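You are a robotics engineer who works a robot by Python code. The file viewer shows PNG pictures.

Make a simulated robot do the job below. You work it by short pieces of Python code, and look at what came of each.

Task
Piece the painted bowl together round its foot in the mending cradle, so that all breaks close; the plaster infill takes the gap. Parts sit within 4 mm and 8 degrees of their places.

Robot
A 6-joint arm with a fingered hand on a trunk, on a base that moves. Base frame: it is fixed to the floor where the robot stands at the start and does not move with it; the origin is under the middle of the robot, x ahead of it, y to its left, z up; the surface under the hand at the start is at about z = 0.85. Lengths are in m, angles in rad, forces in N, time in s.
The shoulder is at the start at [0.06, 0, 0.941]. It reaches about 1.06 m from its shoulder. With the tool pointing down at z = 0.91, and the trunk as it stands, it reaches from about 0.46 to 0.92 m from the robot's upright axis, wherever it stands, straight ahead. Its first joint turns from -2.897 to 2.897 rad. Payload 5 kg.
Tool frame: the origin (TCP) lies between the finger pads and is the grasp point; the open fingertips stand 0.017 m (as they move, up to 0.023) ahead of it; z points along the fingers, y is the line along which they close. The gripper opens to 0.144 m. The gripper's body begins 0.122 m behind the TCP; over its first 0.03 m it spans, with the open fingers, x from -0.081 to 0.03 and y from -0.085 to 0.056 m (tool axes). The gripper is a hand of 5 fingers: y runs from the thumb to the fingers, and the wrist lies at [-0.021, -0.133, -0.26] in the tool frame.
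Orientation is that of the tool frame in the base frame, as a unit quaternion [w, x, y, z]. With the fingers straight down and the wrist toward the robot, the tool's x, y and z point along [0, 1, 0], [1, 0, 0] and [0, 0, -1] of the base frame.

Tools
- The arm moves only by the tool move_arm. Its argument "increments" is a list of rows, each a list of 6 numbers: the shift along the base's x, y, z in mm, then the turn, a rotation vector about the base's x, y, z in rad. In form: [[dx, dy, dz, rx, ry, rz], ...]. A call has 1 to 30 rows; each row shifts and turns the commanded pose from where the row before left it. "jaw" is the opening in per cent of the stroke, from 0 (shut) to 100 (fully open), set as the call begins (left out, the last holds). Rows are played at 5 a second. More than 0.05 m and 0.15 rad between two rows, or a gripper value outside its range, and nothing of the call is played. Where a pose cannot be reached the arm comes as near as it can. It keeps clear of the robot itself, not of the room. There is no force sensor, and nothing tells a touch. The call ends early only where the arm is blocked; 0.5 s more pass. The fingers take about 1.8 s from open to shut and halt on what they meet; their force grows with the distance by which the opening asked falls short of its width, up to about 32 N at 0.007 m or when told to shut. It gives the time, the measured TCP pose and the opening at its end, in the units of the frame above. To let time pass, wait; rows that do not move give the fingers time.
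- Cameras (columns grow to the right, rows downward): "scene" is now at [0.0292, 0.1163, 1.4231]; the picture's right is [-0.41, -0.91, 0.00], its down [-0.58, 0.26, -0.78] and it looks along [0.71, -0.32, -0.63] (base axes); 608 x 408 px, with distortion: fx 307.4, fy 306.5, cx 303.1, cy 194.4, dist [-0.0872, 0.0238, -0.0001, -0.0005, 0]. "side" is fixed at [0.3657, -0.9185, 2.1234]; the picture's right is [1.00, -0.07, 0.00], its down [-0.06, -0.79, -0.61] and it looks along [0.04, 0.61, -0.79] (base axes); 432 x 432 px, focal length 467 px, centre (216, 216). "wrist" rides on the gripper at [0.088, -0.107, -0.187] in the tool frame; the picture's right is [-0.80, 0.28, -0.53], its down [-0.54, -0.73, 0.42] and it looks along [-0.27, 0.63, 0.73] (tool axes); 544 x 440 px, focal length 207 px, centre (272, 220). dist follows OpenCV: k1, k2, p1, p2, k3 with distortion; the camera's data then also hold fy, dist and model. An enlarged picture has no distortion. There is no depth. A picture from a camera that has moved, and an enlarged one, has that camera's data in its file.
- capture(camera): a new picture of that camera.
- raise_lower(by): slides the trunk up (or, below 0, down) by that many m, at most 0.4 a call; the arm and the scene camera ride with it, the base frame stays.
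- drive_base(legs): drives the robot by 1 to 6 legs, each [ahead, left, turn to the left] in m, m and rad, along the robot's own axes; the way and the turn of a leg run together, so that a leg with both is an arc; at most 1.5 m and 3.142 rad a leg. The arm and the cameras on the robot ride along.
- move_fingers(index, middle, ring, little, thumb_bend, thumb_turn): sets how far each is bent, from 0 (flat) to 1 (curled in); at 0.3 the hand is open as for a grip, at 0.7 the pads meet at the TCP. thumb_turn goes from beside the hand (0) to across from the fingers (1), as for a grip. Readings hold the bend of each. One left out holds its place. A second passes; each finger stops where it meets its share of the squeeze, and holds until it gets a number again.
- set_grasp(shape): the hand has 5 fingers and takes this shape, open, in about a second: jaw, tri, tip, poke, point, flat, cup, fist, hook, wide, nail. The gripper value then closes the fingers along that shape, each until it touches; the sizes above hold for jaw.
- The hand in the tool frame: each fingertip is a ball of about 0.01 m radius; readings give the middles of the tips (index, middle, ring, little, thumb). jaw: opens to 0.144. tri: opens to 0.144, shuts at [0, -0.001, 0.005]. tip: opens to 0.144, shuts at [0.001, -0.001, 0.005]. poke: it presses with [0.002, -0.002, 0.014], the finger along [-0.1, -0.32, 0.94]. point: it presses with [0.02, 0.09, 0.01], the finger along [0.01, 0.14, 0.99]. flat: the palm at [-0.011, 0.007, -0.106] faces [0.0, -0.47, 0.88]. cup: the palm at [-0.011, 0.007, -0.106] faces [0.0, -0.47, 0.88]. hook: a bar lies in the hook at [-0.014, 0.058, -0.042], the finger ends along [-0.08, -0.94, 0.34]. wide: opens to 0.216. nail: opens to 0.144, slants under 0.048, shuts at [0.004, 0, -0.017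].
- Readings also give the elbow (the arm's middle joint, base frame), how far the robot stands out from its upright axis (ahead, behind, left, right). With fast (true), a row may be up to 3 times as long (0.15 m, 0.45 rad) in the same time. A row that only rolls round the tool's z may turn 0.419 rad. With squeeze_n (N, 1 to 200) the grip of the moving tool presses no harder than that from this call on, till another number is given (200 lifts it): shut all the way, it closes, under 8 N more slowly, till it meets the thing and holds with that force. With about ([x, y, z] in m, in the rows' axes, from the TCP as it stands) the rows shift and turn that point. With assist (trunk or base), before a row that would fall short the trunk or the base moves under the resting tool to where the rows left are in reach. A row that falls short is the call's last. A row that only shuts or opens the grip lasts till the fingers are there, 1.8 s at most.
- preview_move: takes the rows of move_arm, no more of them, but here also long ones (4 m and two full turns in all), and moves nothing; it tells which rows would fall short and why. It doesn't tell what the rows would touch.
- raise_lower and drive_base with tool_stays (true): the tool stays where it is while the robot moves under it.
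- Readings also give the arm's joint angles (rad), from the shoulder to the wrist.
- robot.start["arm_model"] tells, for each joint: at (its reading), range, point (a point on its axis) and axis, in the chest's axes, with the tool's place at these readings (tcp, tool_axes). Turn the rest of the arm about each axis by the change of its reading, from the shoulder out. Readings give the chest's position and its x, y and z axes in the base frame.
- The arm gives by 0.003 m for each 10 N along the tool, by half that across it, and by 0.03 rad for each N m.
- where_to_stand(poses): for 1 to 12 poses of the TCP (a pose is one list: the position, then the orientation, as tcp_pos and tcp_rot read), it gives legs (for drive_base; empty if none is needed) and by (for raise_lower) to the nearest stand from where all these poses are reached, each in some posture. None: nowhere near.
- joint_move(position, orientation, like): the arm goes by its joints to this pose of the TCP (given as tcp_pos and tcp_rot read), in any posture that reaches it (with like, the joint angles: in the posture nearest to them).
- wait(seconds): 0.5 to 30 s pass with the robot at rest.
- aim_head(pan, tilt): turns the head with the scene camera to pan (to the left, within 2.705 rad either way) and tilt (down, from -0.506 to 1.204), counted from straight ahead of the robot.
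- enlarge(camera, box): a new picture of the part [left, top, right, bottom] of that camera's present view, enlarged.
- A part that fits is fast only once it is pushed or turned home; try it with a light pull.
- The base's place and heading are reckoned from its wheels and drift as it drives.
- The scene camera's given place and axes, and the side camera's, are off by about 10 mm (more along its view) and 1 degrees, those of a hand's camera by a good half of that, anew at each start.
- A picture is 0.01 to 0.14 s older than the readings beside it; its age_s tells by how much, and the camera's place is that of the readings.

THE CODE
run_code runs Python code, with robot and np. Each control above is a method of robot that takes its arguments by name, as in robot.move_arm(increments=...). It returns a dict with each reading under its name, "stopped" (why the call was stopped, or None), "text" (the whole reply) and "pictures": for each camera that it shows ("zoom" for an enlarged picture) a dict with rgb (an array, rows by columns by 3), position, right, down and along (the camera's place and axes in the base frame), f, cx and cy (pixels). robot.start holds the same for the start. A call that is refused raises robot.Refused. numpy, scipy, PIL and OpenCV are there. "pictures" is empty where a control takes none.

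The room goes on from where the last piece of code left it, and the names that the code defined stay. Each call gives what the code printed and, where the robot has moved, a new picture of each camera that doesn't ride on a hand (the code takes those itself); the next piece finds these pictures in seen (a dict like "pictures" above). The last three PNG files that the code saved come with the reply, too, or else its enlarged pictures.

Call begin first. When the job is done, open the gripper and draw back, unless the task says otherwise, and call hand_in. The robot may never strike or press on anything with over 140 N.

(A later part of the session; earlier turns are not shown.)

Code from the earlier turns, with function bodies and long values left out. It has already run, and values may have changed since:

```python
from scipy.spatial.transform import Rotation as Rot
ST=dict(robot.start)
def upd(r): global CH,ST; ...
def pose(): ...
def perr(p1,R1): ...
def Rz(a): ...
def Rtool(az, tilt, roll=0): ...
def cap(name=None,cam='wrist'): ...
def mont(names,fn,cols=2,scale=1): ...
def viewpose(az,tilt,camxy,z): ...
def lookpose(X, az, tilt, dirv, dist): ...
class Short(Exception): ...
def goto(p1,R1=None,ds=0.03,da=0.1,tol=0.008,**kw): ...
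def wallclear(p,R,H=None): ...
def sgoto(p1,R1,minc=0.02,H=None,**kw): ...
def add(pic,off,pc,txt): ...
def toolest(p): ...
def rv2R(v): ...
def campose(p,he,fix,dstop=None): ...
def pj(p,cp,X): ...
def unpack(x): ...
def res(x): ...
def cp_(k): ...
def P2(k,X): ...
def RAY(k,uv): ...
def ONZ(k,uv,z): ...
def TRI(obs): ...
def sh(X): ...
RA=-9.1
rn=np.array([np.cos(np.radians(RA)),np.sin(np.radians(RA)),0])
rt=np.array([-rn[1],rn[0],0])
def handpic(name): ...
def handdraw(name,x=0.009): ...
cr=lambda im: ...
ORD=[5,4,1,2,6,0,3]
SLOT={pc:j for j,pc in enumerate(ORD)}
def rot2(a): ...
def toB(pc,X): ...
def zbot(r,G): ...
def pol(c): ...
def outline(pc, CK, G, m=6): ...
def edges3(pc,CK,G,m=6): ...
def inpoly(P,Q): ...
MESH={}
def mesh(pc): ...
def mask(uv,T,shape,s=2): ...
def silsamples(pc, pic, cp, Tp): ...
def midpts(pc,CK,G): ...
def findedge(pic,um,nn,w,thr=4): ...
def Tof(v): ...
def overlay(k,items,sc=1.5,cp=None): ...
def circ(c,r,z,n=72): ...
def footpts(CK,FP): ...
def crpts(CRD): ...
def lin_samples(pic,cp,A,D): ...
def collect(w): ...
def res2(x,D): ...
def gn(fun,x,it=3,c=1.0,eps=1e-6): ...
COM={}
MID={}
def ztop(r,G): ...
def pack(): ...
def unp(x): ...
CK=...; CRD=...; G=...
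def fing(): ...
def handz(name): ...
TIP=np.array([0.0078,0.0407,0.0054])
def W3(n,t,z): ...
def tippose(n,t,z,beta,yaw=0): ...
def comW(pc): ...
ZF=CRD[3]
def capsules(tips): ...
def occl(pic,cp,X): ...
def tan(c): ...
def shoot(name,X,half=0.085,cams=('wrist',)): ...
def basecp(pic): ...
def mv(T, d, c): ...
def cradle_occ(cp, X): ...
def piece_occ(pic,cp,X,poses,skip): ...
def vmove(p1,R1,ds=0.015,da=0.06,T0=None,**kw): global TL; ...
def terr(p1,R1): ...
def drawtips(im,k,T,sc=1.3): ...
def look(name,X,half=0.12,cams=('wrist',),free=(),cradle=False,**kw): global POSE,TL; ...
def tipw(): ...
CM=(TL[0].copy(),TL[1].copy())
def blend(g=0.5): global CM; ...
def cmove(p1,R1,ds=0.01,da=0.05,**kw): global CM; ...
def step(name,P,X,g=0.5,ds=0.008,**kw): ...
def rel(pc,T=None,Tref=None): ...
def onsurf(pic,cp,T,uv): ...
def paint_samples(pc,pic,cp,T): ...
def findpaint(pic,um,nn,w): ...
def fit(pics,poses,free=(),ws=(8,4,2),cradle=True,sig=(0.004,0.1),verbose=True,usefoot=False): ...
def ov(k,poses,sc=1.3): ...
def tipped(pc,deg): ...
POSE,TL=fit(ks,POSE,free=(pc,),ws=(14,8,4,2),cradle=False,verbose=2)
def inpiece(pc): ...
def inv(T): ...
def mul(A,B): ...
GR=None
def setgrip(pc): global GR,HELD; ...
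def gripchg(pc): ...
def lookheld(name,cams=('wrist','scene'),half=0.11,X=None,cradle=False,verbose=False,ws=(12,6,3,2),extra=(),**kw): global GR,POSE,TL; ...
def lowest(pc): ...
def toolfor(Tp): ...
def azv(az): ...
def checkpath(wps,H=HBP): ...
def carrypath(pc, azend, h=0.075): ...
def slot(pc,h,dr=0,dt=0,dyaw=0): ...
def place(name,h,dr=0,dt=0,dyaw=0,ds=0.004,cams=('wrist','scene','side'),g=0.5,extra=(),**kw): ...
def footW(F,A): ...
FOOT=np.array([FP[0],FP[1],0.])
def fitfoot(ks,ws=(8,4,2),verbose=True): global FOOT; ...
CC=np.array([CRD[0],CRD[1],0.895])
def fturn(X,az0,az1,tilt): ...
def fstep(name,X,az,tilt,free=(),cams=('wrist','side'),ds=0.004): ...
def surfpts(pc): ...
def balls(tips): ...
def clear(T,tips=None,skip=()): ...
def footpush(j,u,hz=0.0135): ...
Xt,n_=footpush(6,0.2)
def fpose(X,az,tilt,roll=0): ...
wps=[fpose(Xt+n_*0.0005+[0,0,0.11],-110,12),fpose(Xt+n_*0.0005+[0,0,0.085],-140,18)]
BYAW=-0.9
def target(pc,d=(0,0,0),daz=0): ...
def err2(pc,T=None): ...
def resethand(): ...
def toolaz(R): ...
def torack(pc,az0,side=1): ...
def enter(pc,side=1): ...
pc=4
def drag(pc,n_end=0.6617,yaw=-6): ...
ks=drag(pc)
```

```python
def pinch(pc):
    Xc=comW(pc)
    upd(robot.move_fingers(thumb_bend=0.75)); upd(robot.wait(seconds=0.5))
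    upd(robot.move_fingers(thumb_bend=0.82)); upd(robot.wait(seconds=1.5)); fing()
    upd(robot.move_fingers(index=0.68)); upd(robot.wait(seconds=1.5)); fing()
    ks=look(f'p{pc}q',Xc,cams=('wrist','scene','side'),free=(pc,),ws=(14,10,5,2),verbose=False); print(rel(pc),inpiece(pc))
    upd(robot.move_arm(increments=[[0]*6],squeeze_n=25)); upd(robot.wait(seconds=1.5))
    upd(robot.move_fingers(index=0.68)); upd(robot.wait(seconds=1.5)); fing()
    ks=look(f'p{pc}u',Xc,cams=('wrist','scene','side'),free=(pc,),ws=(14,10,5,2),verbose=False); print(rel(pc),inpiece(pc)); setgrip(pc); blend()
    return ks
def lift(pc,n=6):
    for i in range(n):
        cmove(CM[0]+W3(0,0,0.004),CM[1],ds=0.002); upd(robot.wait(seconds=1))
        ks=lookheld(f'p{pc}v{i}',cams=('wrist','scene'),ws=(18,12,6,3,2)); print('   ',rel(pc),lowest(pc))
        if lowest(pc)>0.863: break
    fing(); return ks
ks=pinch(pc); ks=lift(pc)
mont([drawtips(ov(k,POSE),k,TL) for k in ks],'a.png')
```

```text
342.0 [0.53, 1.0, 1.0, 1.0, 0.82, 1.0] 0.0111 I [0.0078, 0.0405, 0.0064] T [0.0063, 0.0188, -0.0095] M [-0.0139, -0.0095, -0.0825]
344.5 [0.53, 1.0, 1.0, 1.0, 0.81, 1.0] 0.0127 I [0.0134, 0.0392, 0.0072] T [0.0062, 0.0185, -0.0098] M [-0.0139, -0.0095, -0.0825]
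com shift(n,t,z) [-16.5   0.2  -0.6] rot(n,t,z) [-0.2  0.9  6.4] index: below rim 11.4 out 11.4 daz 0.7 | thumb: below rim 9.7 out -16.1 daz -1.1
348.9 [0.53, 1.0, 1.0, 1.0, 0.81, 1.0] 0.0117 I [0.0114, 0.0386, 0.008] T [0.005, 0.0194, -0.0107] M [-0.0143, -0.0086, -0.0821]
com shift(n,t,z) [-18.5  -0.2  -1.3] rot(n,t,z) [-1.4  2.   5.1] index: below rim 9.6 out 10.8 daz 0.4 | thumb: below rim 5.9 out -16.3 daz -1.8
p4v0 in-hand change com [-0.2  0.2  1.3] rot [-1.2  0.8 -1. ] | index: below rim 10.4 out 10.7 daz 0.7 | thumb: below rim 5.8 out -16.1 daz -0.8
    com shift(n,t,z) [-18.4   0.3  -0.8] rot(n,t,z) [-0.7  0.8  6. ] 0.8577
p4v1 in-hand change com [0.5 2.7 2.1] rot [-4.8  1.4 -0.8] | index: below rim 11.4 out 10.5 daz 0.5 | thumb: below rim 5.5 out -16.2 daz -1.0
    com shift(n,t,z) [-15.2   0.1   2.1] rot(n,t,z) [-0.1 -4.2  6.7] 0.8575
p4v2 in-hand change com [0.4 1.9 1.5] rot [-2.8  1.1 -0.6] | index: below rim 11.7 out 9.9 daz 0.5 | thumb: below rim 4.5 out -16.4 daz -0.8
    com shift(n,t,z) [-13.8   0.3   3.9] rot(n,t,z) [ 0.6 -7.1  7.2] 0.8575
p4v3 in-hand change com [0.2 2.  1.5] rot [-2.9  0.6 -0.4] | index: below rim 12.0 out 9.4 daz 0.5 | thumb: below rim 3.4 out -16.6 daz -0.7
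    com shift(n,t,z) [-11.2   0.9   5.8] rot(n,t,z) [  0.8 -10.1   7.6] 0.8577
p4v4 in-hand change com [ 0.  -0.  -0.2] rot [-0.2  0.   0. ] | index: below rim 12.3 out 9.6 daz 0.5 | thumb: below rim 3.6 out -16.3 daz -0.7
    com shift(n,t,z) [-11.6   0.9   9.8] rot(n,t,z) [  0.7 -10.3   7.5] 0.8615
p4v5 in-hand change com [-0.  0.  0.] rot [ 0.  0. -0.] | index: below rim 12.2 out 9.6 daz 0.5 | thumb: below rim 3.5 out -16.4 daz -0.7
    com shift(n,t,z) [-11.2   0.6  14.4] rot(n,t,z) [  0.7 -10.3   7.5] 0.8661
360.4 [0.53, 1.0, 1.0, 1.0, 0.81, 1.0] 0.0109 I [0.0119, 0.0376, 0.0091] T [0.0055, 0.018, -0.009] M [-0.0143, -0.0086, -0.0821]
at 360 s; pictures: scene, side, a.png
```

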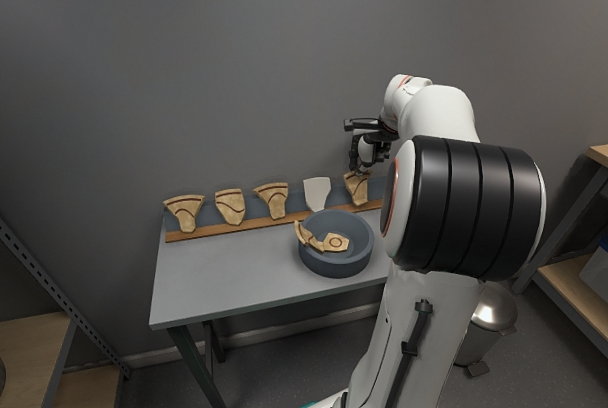

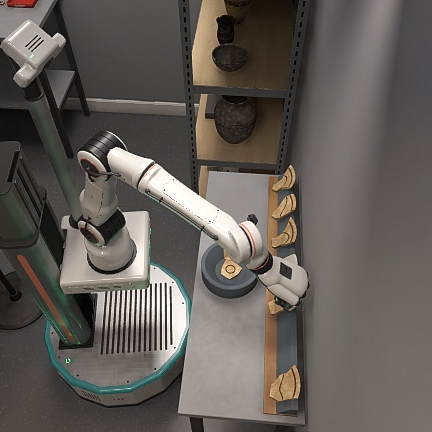

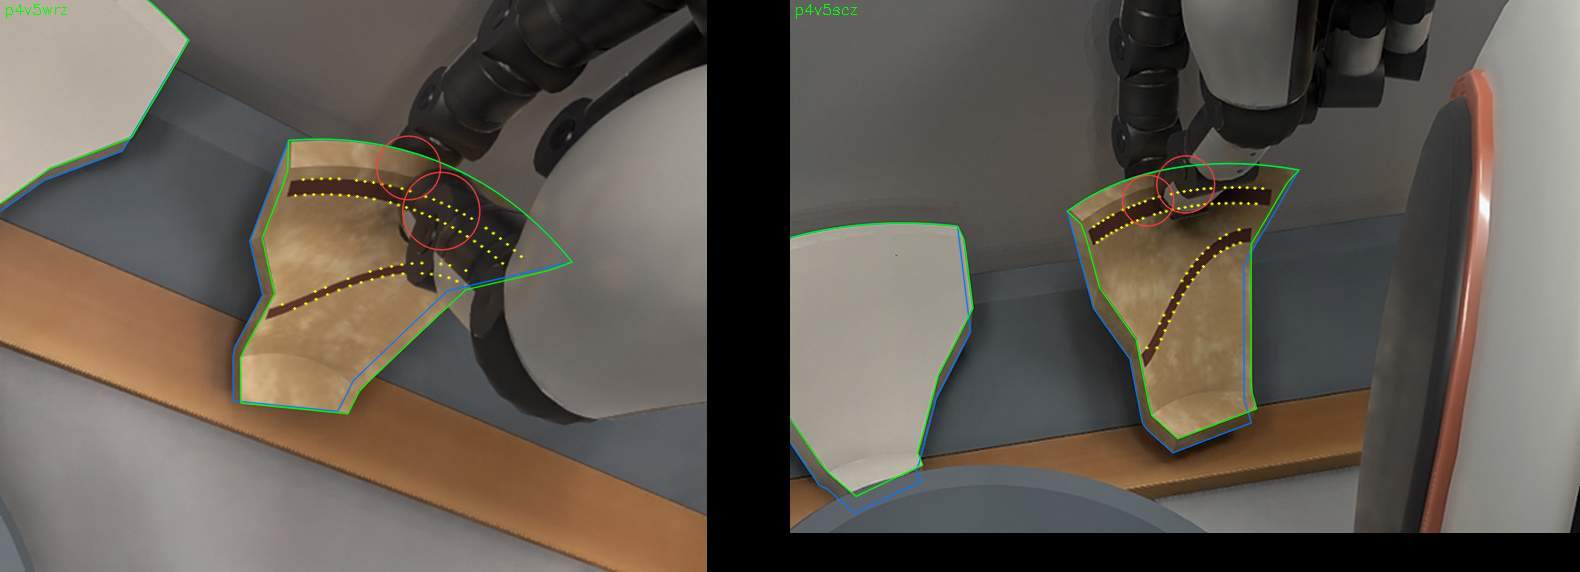

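```python
tc=comW(pc)@rt; Xc=comW(pc); blend()
for i,z in enumerate((0.927,0.922,0.917,0.9135)):
    cmove(*tippose(0.6635,tc,z,-4,-6),ds=0.002); upd(robot.wait(seconds=0.5))
    ks=lookheld(f'p4w{i}',cams=('wrist','scene'),ws=(18,12,6,3,2)); print('   ',rel(pc),lowest(pc),sh(tipw())); blend()
upd(robot.move_arm(increments=[[0]*6],squeeze_n=12))
upd(robot.move_fingers(thumb_bend=0.7,index=0.54)); upd(robot.wait(seconds=1.5)); fing(); HELD=None
ks=look('p4x',Xc,cams=('wrist','scene','side'),free=(pc,),ws=(14,10,5,2),verbose=False); print(rel(pc),inpiece(pc),sh(tipw())); blend()
mont([drawtips(ov(k,POSE),k,TL) for k in ks],'a.png')
```

```text
p4w0 in-hand change com [-0.3 -1.  -0.5] rot [ 2.  -0.2 -0.3] | index: below rim 11.7 out 9.5 daz 0.5 | thumb: below rim 3.9 out -16.8 daz -0.6
    com shift(n,t,z) [-10.7   1.4   4.6] rot(n,t,z) [ 0.8 -8.4  7.8] 0.8575 [ 0.6629 -0.2045  0.9272]
p4w1 in-hand change com [-0.3 -3.  -2.3] rot [ 4.1 -1.5  1.5] | index: below rim 11.2 out 10.4 daz 0.6 | thumb: below rim 5.4 out -16.3 daz -1.0
    com shift(n,t,z) [-13.2  -1.1   1.8] rot(n,t,z) [-0.1 -4.1  6.5] 0.8573 [ 0.6633 -0.2071  0.9219]
p4w2 in-hand change com [-0.4 -2.2 -2.2] rot [ 3.9 -0.8 -0.1] | index: below rim 10.8 out 10.9 daz 0.5 | thumb: below rim 6.3 out -15.8 daz -0.7
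    com shift(n,t,z) [-13.6  -1.   -0.4] rot(n,t,z) [-0.8 -0.3  6.6] 0.8575 [ 0.6648 -0.2066  0.9175]
p4w3 in-hand change com [-0.3 -0.8 -1.5] rot [ 2.5 -1.7  1.3] | index: below rim 10.3 out 11.0 daz 0.2 | thumb: below rim 6.8 out -16.5 daz -0.8
    com shift(n,t,z) [-14.8  -0.3  -1. ] rot(n,t,z) [-1.5  2.4  5.4] 0.8579 [ 0.6643 -0.206   0.9153]
369.2 [0.55, 1.0, 1.0, 1.0, 0.68, 1.0] 0.0316 I [0.0089, 0.0365, 0.0059] T [-0.0005, -0.0091, 0.0029] M [-0.0147, -0.0101, -0.0822]
com shift(n,t,z) [-15.2  -1.7  -0.7] rot(n,t,z) [-1.4 -0.3  3.6] index: below rim 12.4 out 10.4 daz 0.8 | thumb: below rim 35.2 out -30.2 daz -0.5 [ 0.6633 -0.2057  0.9129]
at 369 s; pictures: scene, side, a.png
```

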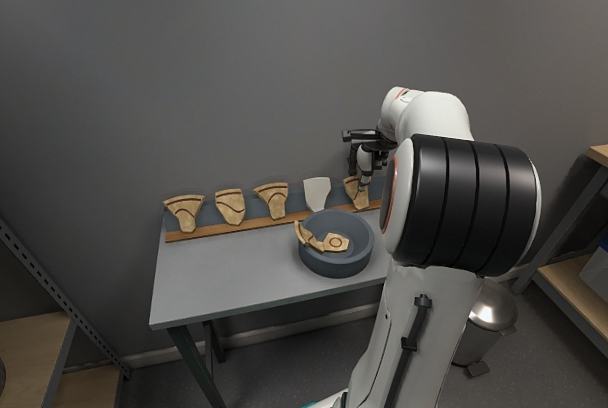

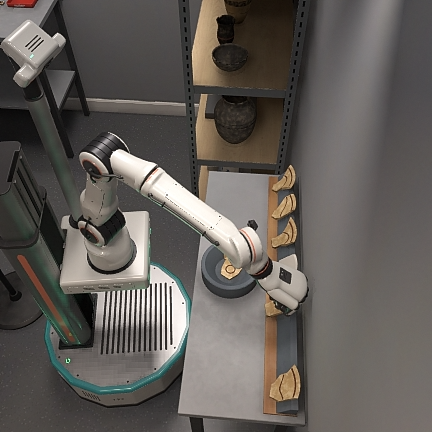

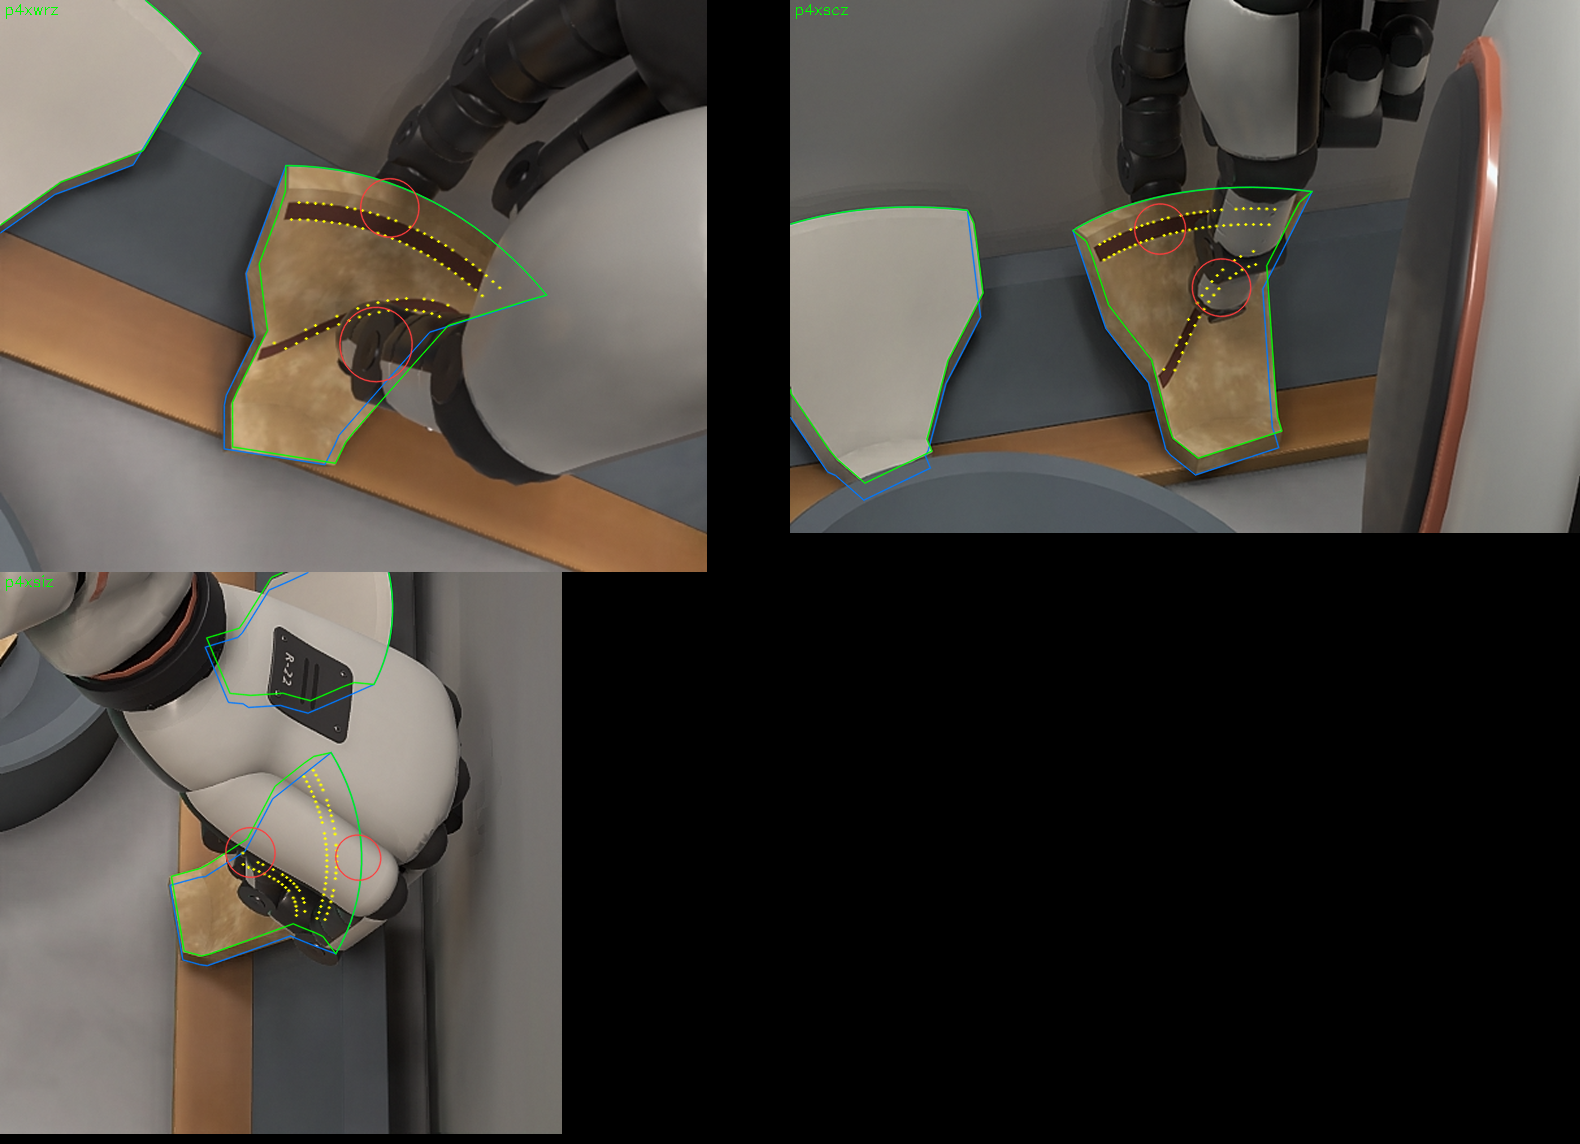

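```python
def pinch(pc,tb=0.785):
    Xc=comW(pc)
    upd(robot.move_fingers(thumb_bend=0.74)); upd(robot.wait(seconds=0.5))
    upd(robot.move_fingers(thumb_bend=tb)); upd(robot.wait(seconds=1.5)); fing()
    upd(robot.move_fingers(index=0.68)); upd(robot.wait(seconds=1.5)); fing()
    ks=look(f'p{pc}q',Xc,cams=('wrist','scene','side'),free=(pc,),ws=(14,10,5,2),verbose=False); print(rel(pc),inpiece(pc))
    upd(robot.move_arm(increments=[[0]*6],squeeze_n=25)); upd(robot.wait(seconds=1.5))
    upd(robot.move_fingers(index=0.68)); upd(robot.wait(seconds=1.5)); fing()
    ks=look(f'p{pc}u',Xc,cams=('wrist','scene','side'),free=(pc,),ws=(14,10,5,2),verbose=False); print(rel(pc),inpiece(pc)); setgrip(pc); blend()
    return ks
cmove(*tippose(0.6640,tc,0.9122,-4,-6),ds=0.002)
ks=pinch(pc); ks=lift(pc,7)
mont([drawtips(ov(k,POSE),k,TL) for k in ks],'a.png')
```

```text
374.5 [0.55, 1.0, 1.0, 1.0, 0.77, 1.0] 0.0147 I [0.0079, 0.0378, 0.0051] T [0.0042, 0.0096, -0.0052] M [-0.0147, -0.0101, -0.0822]
377.1 [0.55, 1.0, 1.0, 1.0, 0.77, 1.0] 0.0163 I [0.009, 0.0369, 0.0066] T [0.0025, 0.0078, -0.0033] M [-0.0147, -0.0101, -0.0822]
com shift(n,t,z) [-15.6  -1.7  -0.3] rot(n,t,z) [-1.   0.6  2.8] index: below rim 11.5 out 12.3 daz 0.6 | thumb: below rim 20.0 out -17.9 daz -0.9
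382.0 [0.55, 1.0, 1.0, 1.0, 0.77, 1.0] 0.0136 I [0.0114, 0.0337, 0.0085] T [0.0041, 0.0092, -0.0044] M [-0.0147, -0.0101, -0.0822]
com shift(n,t,z) [-15.7  -1.6  -0.9] rot(n,t,z) [-1.1 -0.1  4.4] index: below rim 13.4 out 11.4 daz 1.6 | thumb: below rim 16.7 out -16.9 daz -0.2
p4v0 in-hand change com [-0.2  0.1  1.1] rot [-1.2  0.3 -1.4] | index: below rim 13.1 out 11.5 daz 1.0 | thumb: below rim 17.5 out -16.1 daz 0.1
    com shift(n,t,z) [-17.3  -1.3  -0.1] rot(n,t,z) [-0.7 -0.9  5.8] 0.8574
p4v1 in-hand change com [0.2 0.8 1.6] rot [-1.5  0.5 -0.4] | index: below rim 12.7 out 10.9 daz 0.9 | thumb: below rim 15.9 out -16.4 daz 0.0
    com shift(n,t,z) [-16.6  -1.9   1. ] rot(n,t,z) [-0.4 -2.5  6.1] 0.8574
p4v2 in-hand change com [-0.1  2.1  1.6] rot [-3.5  1.3 -1.9] | index: below rim 14.5 out 10.1 daz 0.7 | thumb: below rim 14.8 out -16.8 daz 0.4
    com shift(n,t,z) [-15.3  -2.1   3.5] rot(n,t,z) [ 0.5 -6.2  7.9] 0.8577
p4v3 in-hand change com [0.6 2.5 1.5] rot [-3.9  1.4 -0.9] | index: below rim 15.1 out 8.7 daz 1.4 | thumb: below rim 13.7 out -17.3 daz 0.6
    com shift(n,t,z) [-12.4  -2.    5.8] rot(n,t,z) [  1.3 -10.3   8.6] 0.8575
p4v4 in-hand change com [-0.   0.5  1.9] rot [-3.4  1.7 -3.7] | index: below rim 15.3 out 8.8 daz 1.0 | thumb: below rim 10.9 out -16.8 daz 0.8
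    com shift(n,t,z) [-12.3  -2.1   7.7] rot(n,t,z) [  3.  -14.   12.1] 0.8576
p4v5 in-hand change com [0.2 0.8 0.8] rot [-1.2  0.9 -0.9] | index: below rim 15.2 out 8.5 daz 1.0 | thumb: below rim 10.1 out -16.9 daz 1.1
    com shift(n,t,z) [-11.4  -2.3  11.2] rot(n,t,z) [  3.7 -15.4  12.9] 0.8602
p4v6 in-hand change com [ 0.  -0.  -0.1] rot [ 0.   0.  -0.1] | index: below rim 15.2 out 8.6 daz 1.0 | thumb: below rim 10.2 out -16.9 daz 1.0
    com shift(n,t,z) [-12.1  -1.4  15. ] rot(n,t,z) [  3.7 -15.4  13. ] 0.8641
395.8 [0.56, 1.0, 1.0, 1.0, 0.77, 1.0] 0.0111 I [0.0118, 0.0301, 0.0093] T [0.0039, 0.0088, -0.0032] M [-0.0147, -0.0101, -0.0822]
at 396 s; pictures: scene, side, a.png
```

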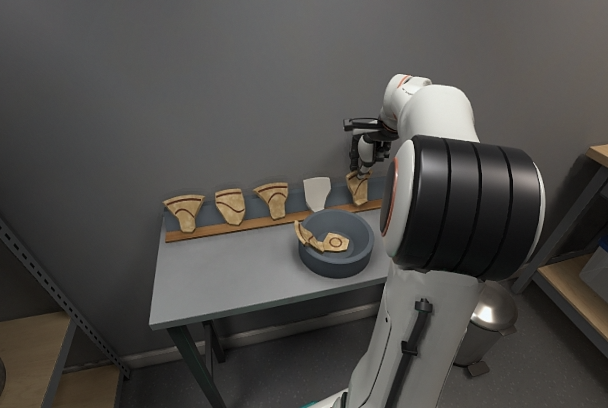

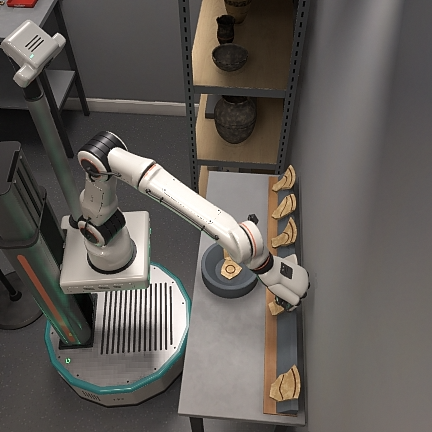

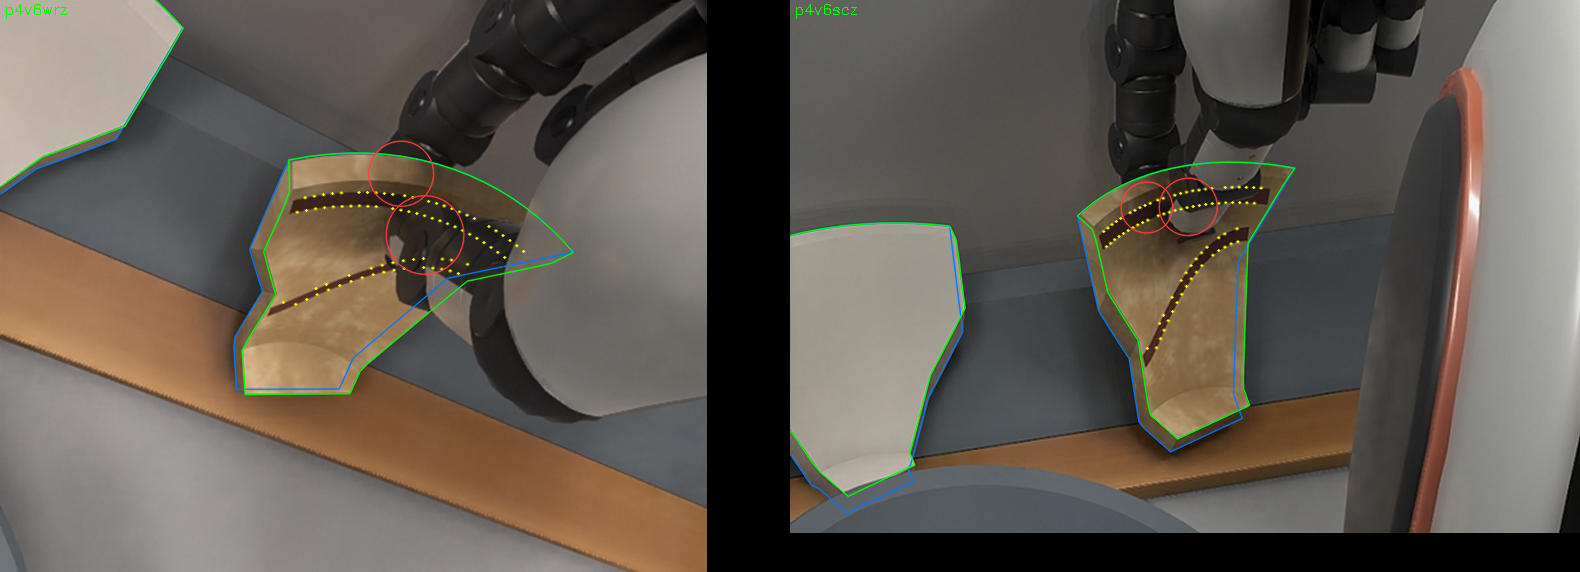

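```python
PLACED=[5]
OL={p:outline(p,CK,G,10) for p in range(7)}; OL3={p:np.c_[OL[p],(ztop(np.linalg.norm(OL[p],axis=1),G)+zbot(np.linalg.norm(OL[p],axis=1),G))/2] for p in range(7)}
def sdist(P,Q):  # signed distance of points Q outside polygon P (mm), clockwise polygons
    a=P; b=np.roll(P,-1,0); d=b-a; u=np.clip(((Q[:,None]-a)*d).sum(-1)/(d*d).sum(-1),0,1); D=np.linalg.norm(Q[:,None]-(a+u[...,None]*d),axis=-1).min(1)
    y=Q[:,1:2]; cr_=((a[:,1]>y)!=(b[:,1]>y))&(Q[:,0:1]<d[:,0]*(y-a[:,1])/np.where(d[:,1]==0,1e-12,d[:,1])+a[:,0])
    return np.where(cr_.sum(1)%2==1,-D,D)*1000
def plan(p,T): return (OL3[p]@T[1].T+T[0])[:,:2]
def gaps(pc,T,others=None):
    A_=plan(pc,T); o={}
    Fq=footW(FOOT,np.c_[pol(CK[:,0]),np.zeros(7)])[:,:2]; o['foot']=min(sdist(Fq,A_).min(),sdist(A_,Fq).min())
    for p in (ORD[SLOT[pc]-1],ORD[(SLOT[pc]+1)%7]):
        if p in (PLACED if others is None else others): B_=plan(p,POSE[p]); o[p]=min(sdist(A_,B_).min(),sdist(B_,A_).min())
    return o
def conegap(pc,T):
    V=MESH[pc][0]@T[1].T+T[0]; r=np.linalg.norm(V[:,:2]-CRD[:2],axis=1); m=r<CRD[4]
    return (V[m,2]-(ZF+np.maximum(0,r[m]-CRD[2])*(CRD[5]-ZF)/(CRD[4]-CRD[2]))).min()*1000
def fg(o): return {k:round(float(v),1) for k,v in o.items()}
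def carry(pc,azend):
    blend(); wps=carrypath(pc,azend,0.085); checkpath(wps); print(clear(toolfor(slot(pc,0)),skip=(pc,)))
    cmove(*wps[0],ds=0.005); cmove(*wps[1],ds=0.01); lookheld(f'p{pc}z')
    for w in wps[2:]: cmove(*w,ds=0.015,da=0.06)
    upd(robot.wait(seconds=0.5))
    ks=lookheld(f'q{pc}a',cams=('wrist','scene','side'),half=0.13,cradle=True,verbose=True); print(err2(pc)); blend(1.0); fing(); return ks
def carrypath(pc,azend,h=0.075):
    w=[(CM[0]+W3(-0.008,0,0.02),CM[1]),(CM[0]+W3(-0.04,0,0.085),CM[1])]
    Tend=toolfor(target(pc,(0,0,h))); d=azend-RA; n=max(2,int(np.ceil(abs(d)/45)))
    Rlev=Rz(-d)@Tend[1]; rv=Rot.from_matrix(Rlev@CM[1].T).as_rotvec(); c0=w[-1][0]+CM[1]@TIP; c1=Tend[0]+Tend[1]@TIP
    for i in range(1,n+1):
        u=i/n; R=Rz(d*u)@rv2R(rv*u)@CM[1]; w.append((c0+(c1-c0)*u-R@TIP,R))
    return w
for dr,dt in ((0,0),(0.001,-0.001),(0.002,-0.001),(0.002,-0.002),(0.003,-0.002)): print(dr,dt,fg(gaps(pc,slot(pc,0.005,dr,dt))),round(conegap(pc,slot(pc,0.005,dr,dt)),1))
ks=carry(pc,MID[pc])
mont([drawtips(ov(k,POSE),k,TL) for k in ks],'a.png')
```

```text
0 0 {'foot': 0.8, 5: 0.3} 5.0
0.001 -0.001 {'foot': 1.7, 5: 1.5} 3.4
0.002 -0.001 {'foot': 2.7, 5: 1.6} 2.3
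0.002 -0.002 {'foot': 2.6, 5: 2.6} 1.6
0.003 -0.002 {'foot': 3.6, 5: 2.7} 0.5
path: ik err 0.0 max joint step 0.05 wall 0.008 min q2 -0.08 end q [ 0.287  -0.0848  0.      1.7098 -0.314   1.3901 -1.0173]
{'cradle': (np.float64(5.2), 'idx'), 5: (np.float64(28.0), 'th')}
p4z in-hand change com [-0.2  0.1 -0.1] rot [-0.3 -0.1 -0.4] | index: below rim 15.4 out 8.7 daz 0.9 | thumb: below rim 10.2 out -16.8 daz 1.1
q4awrz/4:49:0.22 q4awrzP/4:32:0.17 q4awrz/cr:48:0.09 q4ascz/4:56:0.36 q4asczP/4:46:0.25 q4ascz/cr:26:0.08 q4asiz/4:45:0.34 q4asizP/4:47:0.30 q4asiz/cr:47:0.16
 cam corr wrist [-0.2 -0.6  0.2] [-0.03 -0.06 -0.08] sd [0.13 0.11 0.19]
 piece 4 sd [0.09 0.07 0.13] [0.12 0.18 0.14]
q4a in-hand change com [ 1.1  0.9 -0.1] rot [-1.8  1.5 -0.2] | index: below rim 16.4 out 8.8 daz 0.7 | thumb: below rim 10.2 out -16.4 daz 1.0
pc4 d(rad,ccw,z) [-0.4  0.6 85.3] rot(rad,ccw,z) [ 1.2 -2.4  0.2] max 87.2
403.6 [0.56, 1.0, 1.0, 1.0, 0.77, 1.0] 0.0112 I [0.0118, 0.0301, 0.0093] T [0.0039, 0.0088, -0.0032] M [-0.0147, -0.0101, -0.0822]
at 404 s; pictures: scene, side, a.png
```

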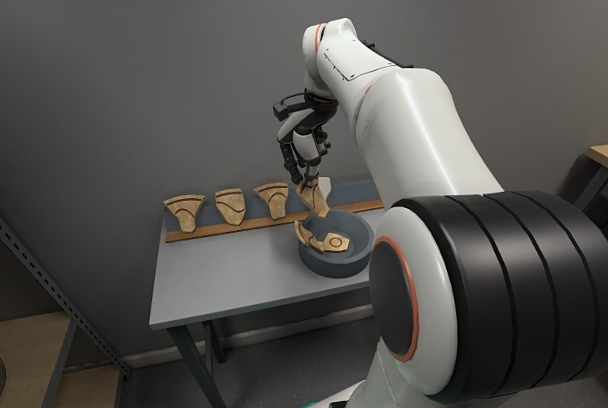

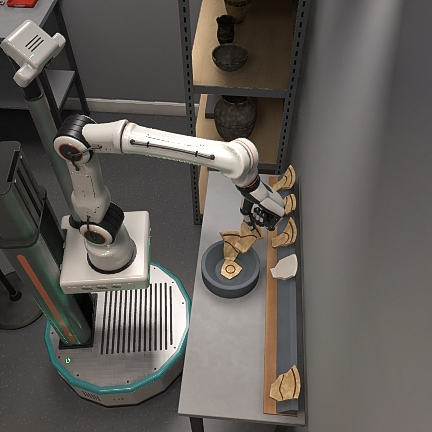

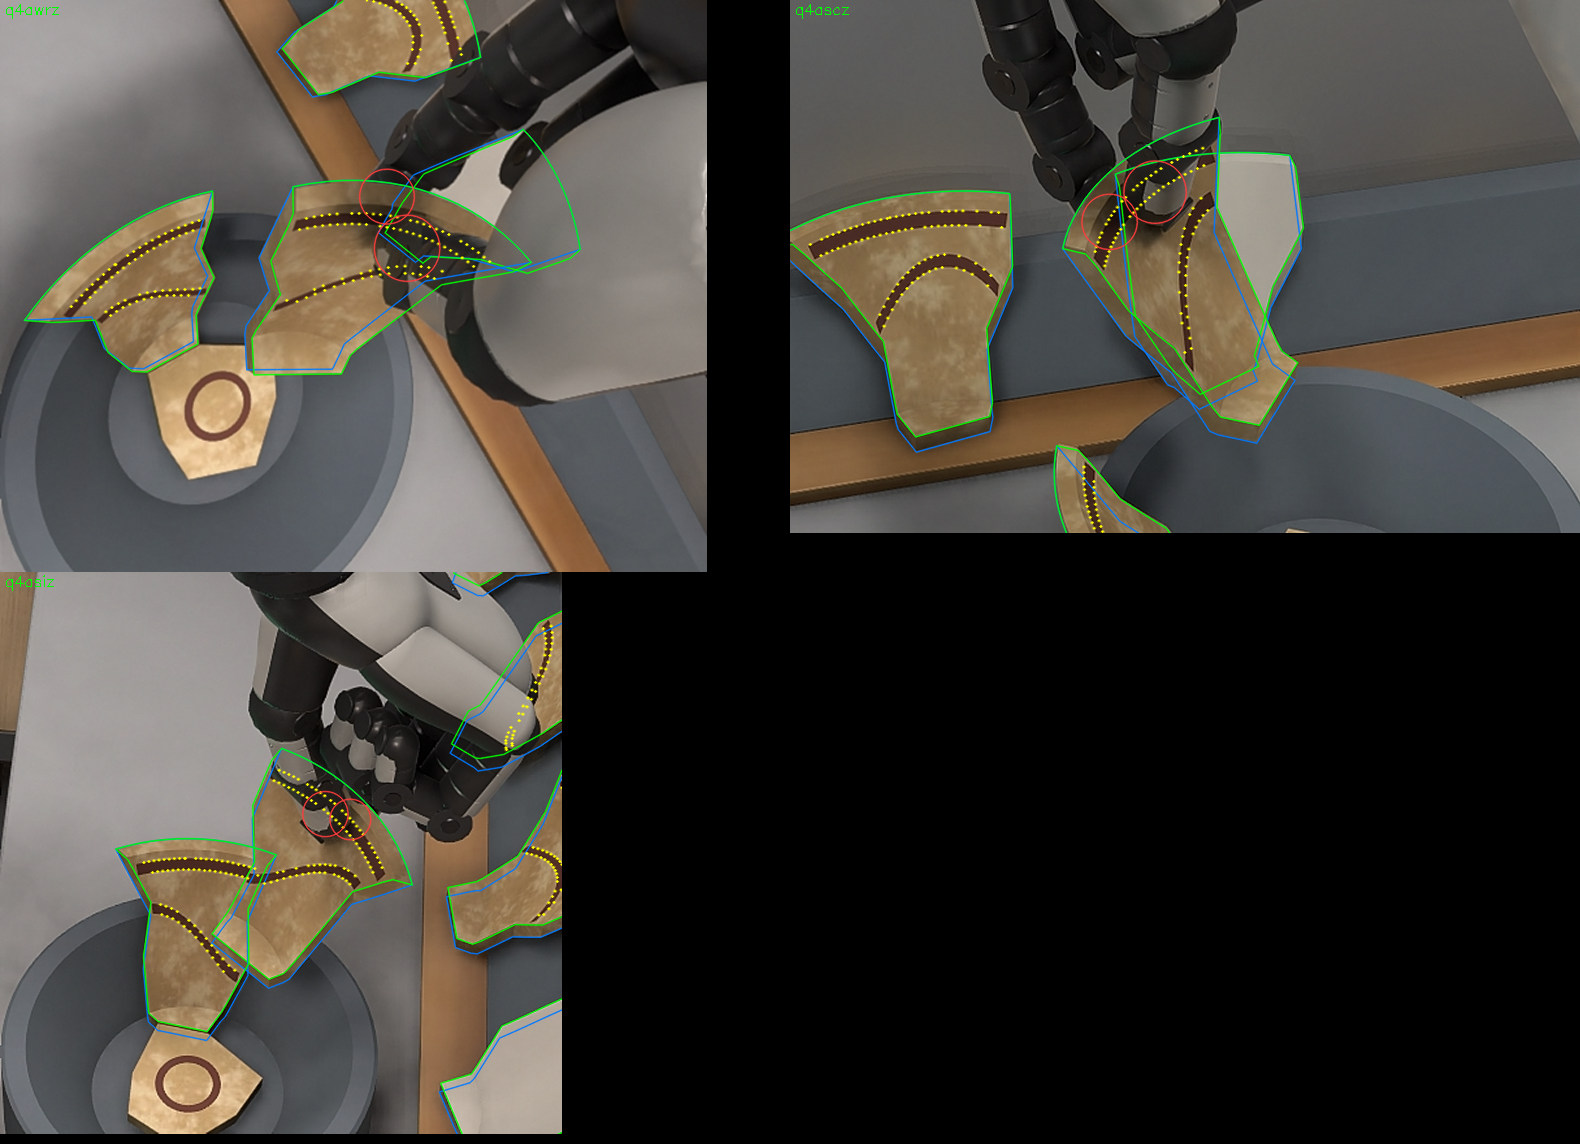

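```python
def place(name,h,dr=0,dt=0,dyaw=0,ds=0.004,cams=('wrist','scene','side'),g=0.5,extra=(),**kw):
    pc=HELD; cmove(*toolfor(slot(pc,h,dr,dt,dyaw)),ds=ds); upd(robot.wait(seconds=0.5))
    return meas(name,cams,extra,g,want=np.array([dr,dt,h])*1000,**kw)
def meas(name,cams=('wrist','scene','side'),extra=(),g=0.5,want='',**kw):
    pc=HELD; X=mul(pose(),GR); X=X[0]+COM[pc]*[0.6,0.6,1]
    ks=lookheld(name,cams=cams,X=X,half=0.125,cradle=True,extra=extra,**kw); print('   want',want,err2(pc),'gaps',fg(gaps(pc,POSE[pc])),'cone',round(conegap(pc,POSE[pc]),1)); blend(g)
    for p in extra: print('       ',err2(p))
    return ks
ks=place('q4b',0.03,0.002,-0.002,ds=0.01)
ks=place('q4c',0.015,0.002,-0.002)
ks=place('q4d',0.006,0.002,-0.0018,ds=0.002)
upd(robot.move_arm(increments=[[0]*6],squeeze_n=6)); upd(robot.wait(seconds=2)); fing()
ks=meas('q4e',extra=(5,)); fitfoot(ks)
mont([drawtips(ov(k,POSE),k,TL) for k in ks],'a.png')
```

```text
q4b in-hand change com [0.  0.3 0.6] rot [-0.1  0.3  0.3] | index: below rim 15.9 out 8.5 daz 0.9 | thumb: below rim 9.7 out -16.6 daz 1.2
   want [ 2. -2. 30.] pc4 d(rad,ccw,z) [ 3.7 -1.8 28.5] rot(rad,ccw,z) [-0.1 -0.4 -0.1] max 29.0 gaps {'foot': 4.6, 5: 2.6} cone 22.9
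q4c in-hand change com [ 0.1  0.  -0. ] rot [-0.1  0.1  0. ] | index: below rim 16.0 out 8.5 daz 0.9 | thumb: below rim 9.7 out -16.6 daz 1.1
   want [ 2. -2. 15.] pc4 d(rad,ccw,z) [ 1.7 -1.4 14.4] rot(rad,ccw,z) [-0.1 -0.1  0.1] max 14.7 gaps {'foot': 2.4, 5: 1.9} cone 11.6
q4d in-hand change com [-0.   0.1  0.2] rot [0.1 0.2 0.1] | index: below rim 15.8 out 8.4 daz 1.0 | thumb: below rim 9.6 out -16.7 daz 1.3
   want [ 2.  -1.8  6. ] pc4 d(rad,ccw,z) [ 2.3 -1.9  5.5] rot(rad,ccw,z) [ 0.  -0.1  0. ] max 6.3 gaps {'foot': 3.0, 5: 2.5} cone 1.6
412.8 [0.56, 1.0, 1.0, 1.0, 0.75, 1.0] 0.0119 I [0.0118, 0.0284, 0.0107] T [0.0053, 0.0075, -0.0041] M [-0.0147, -0.0101, -0.0822]
q4e in-hand change com [ 0.6 -1.4  1. ] rot [-0.8 -0.7  1.4] | index: below rim 16.5 out 8.3 daz 0.8 | thumb: below rim 7.6 out -16.5 daz 1.3
   want  pc4 d(rad,ccw,z) [ 0.9 -1.2  5. ] rot(rad,ccw,z) [-1.4 -0.6 -1. ] max 6.5 gaps {'foot': 1.8, 5: 1.2} cone 3.2
        pc5 d(rad,ccw,z) [-0.4 -0.2 -0.4] rot(rad,ccw,z) [-0.4  0.4 -0.4] max 0.8
foot d [ 0.05 -1.17] |1.2| toward az -88 yaw -1.0  n=[('e', 18), ('r', 44), ('e', 11), ('r', 47), ('e', 11), ('r', 42)] res 0.12
at 413 s; pictures: scene, side, a.png
```

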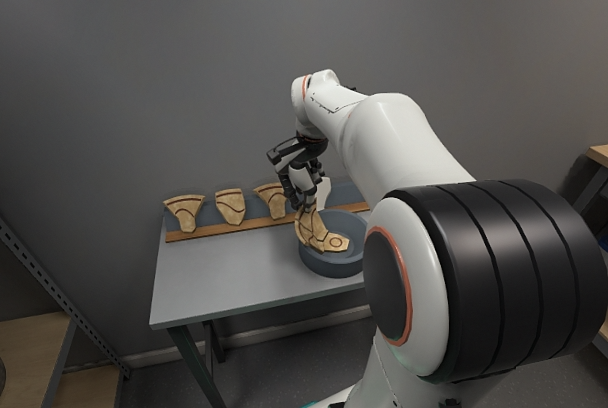

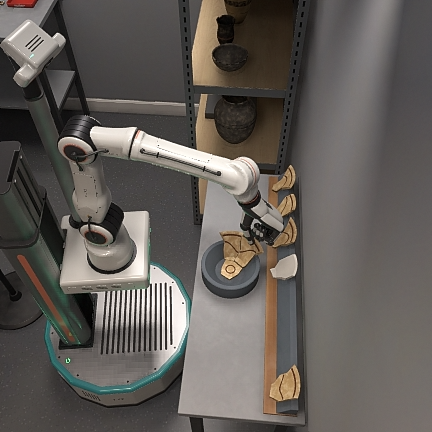

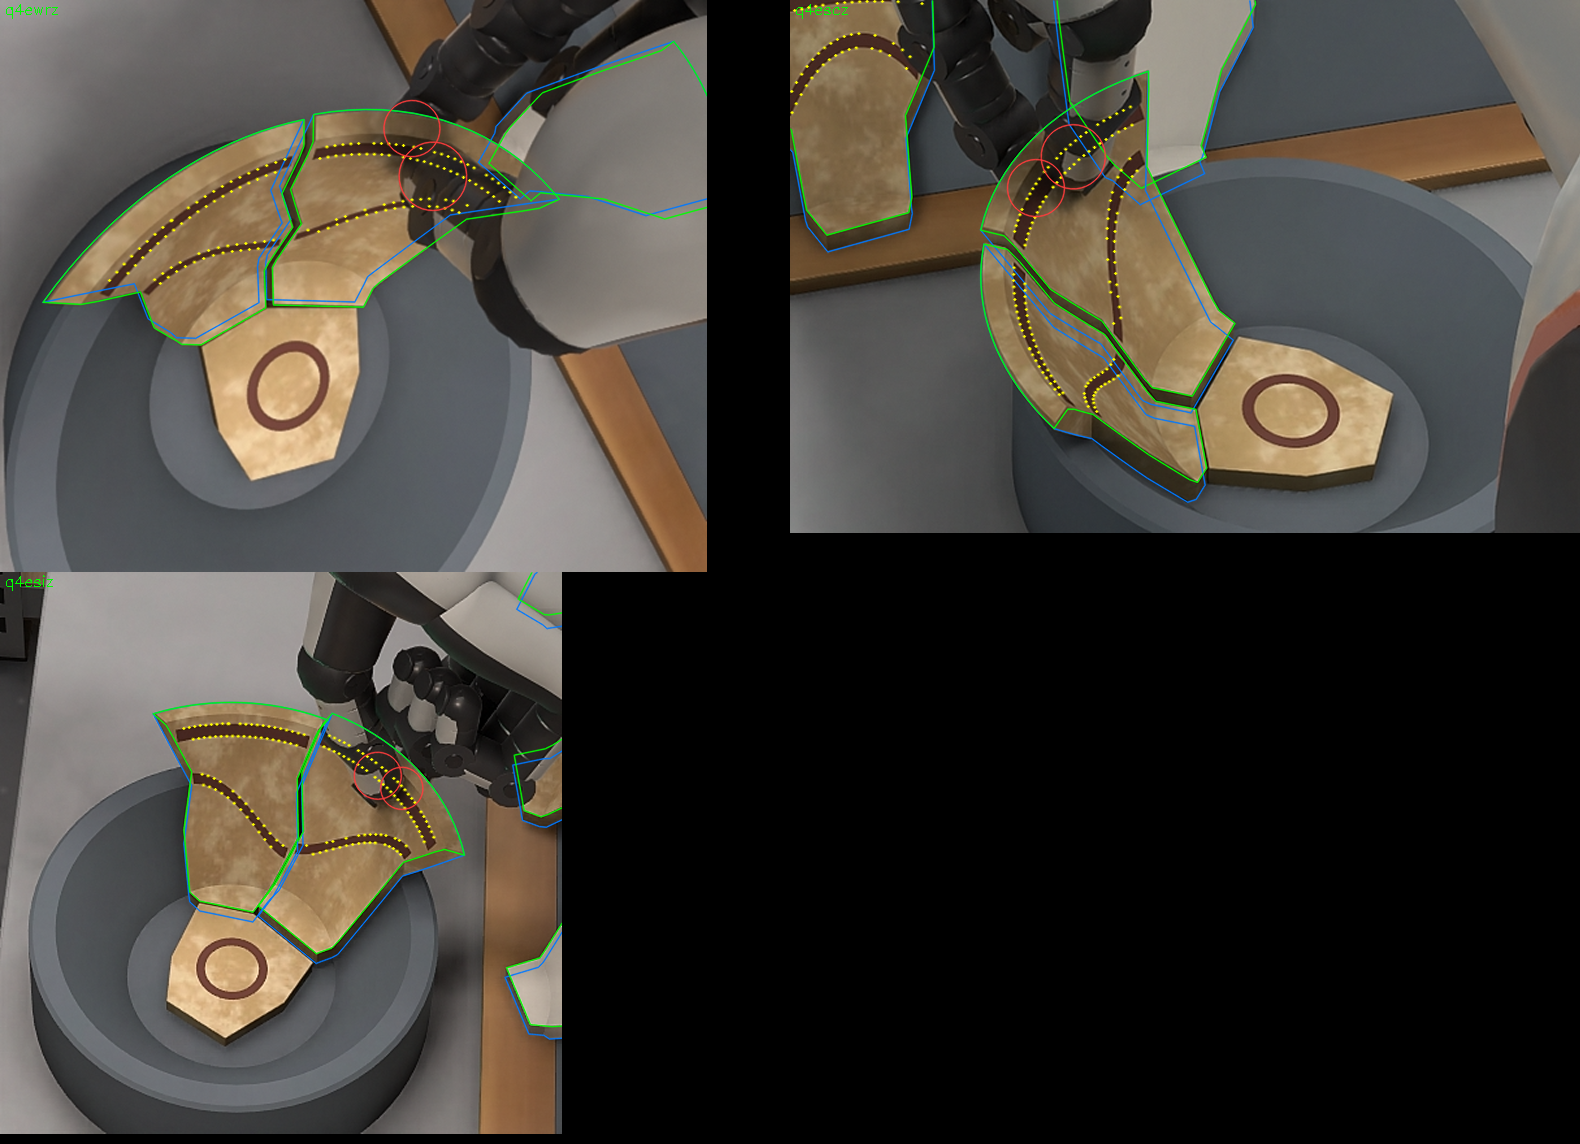

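```python
ks=place('q4f',0.0022,0.0008,-0.0007,ds=0.0015)
ks=place('q4g',0.0004,0.0002,-0.0001,ds=0.001)
def release(pc,extra=()):
    global HELD
    upd(robot.move_fingers(index=0.46,thumb_bend=0.7)); upd(robot.wait(seconds=1.5)); fing(); HELD=None
    if pc not in PLACED: PLACED.append(pc)
    ks=look(f'q{pc}r',target(pc)[0]+COM[pc]*[0.5,0.5,1],half=0.13,cams=('wrist','scene','side'),free=(pc,)+tuple(extra),cradle=True,ws=(12,6,3,2),verbose=False); blend()
    fitfoot(ks)
    for p in (pc,)+tuple(extra): print(err2(p),fg(gaps(p,POSE[p])))
    print(inpiece(pc),clear(TL)); return ks
ks=release(pc,(5,))
mont([drawtips(ov(k,POSE),k,TL) for k in ks],'a.png')
```

```text
q4f in-hand change com [-0.2  0.  -0.2] rot [-0.3 -0.1 -0.2] | index: below rim 16.7 out 8.5 daz 0.8 | thumb: below rim 7.7 out -16.3 daz 1.4
   want [ 0.8 -0.7  2.2] pc4 d(rad,ccw,z) [ 0.2 -2.2  2.5] rot(rad,ccw,z) [-0.2  0.   0.3] max 3.6 gaps {'foot': 0.7, 5: 1.7} cone 0.7
q4g in-hand change com [ 0.   0.1 -0.1] rot [-0.3  0.   0.1] | index: below rim 16.9 out 8.6 daz 0.8 | thumb: below rim 7.8 out -16.2 daz 1.3
   want [ 0.2 -0.1  0.4] pc4 d(rad,ccw,z) [ 0.5 -1.   1.2] rot(rad,ccw,z) [-0.3 -0.3  0.2] max 2.0 gaps {'foot': 1.2, 5: 0.9} cone -0.2
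418.1 [0.49, 1.0, 1.0, 1.0, 0.7, 1.0] 0.0392 I [0.0082, 0.0443, 0.0103] T [0.0006, -0.0102, 0.0036] M [-0.0147, -0.0101, -0.0822]
foot d [-0.14 -1.33] |1.3| toward az -96 yaw -1.3  n=[('e', 24), ('r', 44), ('e', 12), ('r', 46), ('e', 11), ('r', 47)] res 0.11
pc4 d(rad,ccw,z) [-0.6 -1.3 -0.4] rot(rad,ccw,z) [ 0.2  1.  -0.8] max 2.2 {'foot': -0.2, 5: 0.2}
pc5 d(rad,ccw,z) [-0.5 -0.2 -0.2] rot(rad,ccw,z) [-0.6  0.5 -0.5] max 1.0 {'foot': 0.6, 4: 0.2}
index: below rim 10.7 out 21.0 daz -3.3 | thumb: below rim 18.7 out -33.1 daz 3.1 {'cradle': (np.float64(11.6), 'idx'), 4: (np.float64(11.2), 'idx')}
at 418 s; pictures: scene, side, a.png
```

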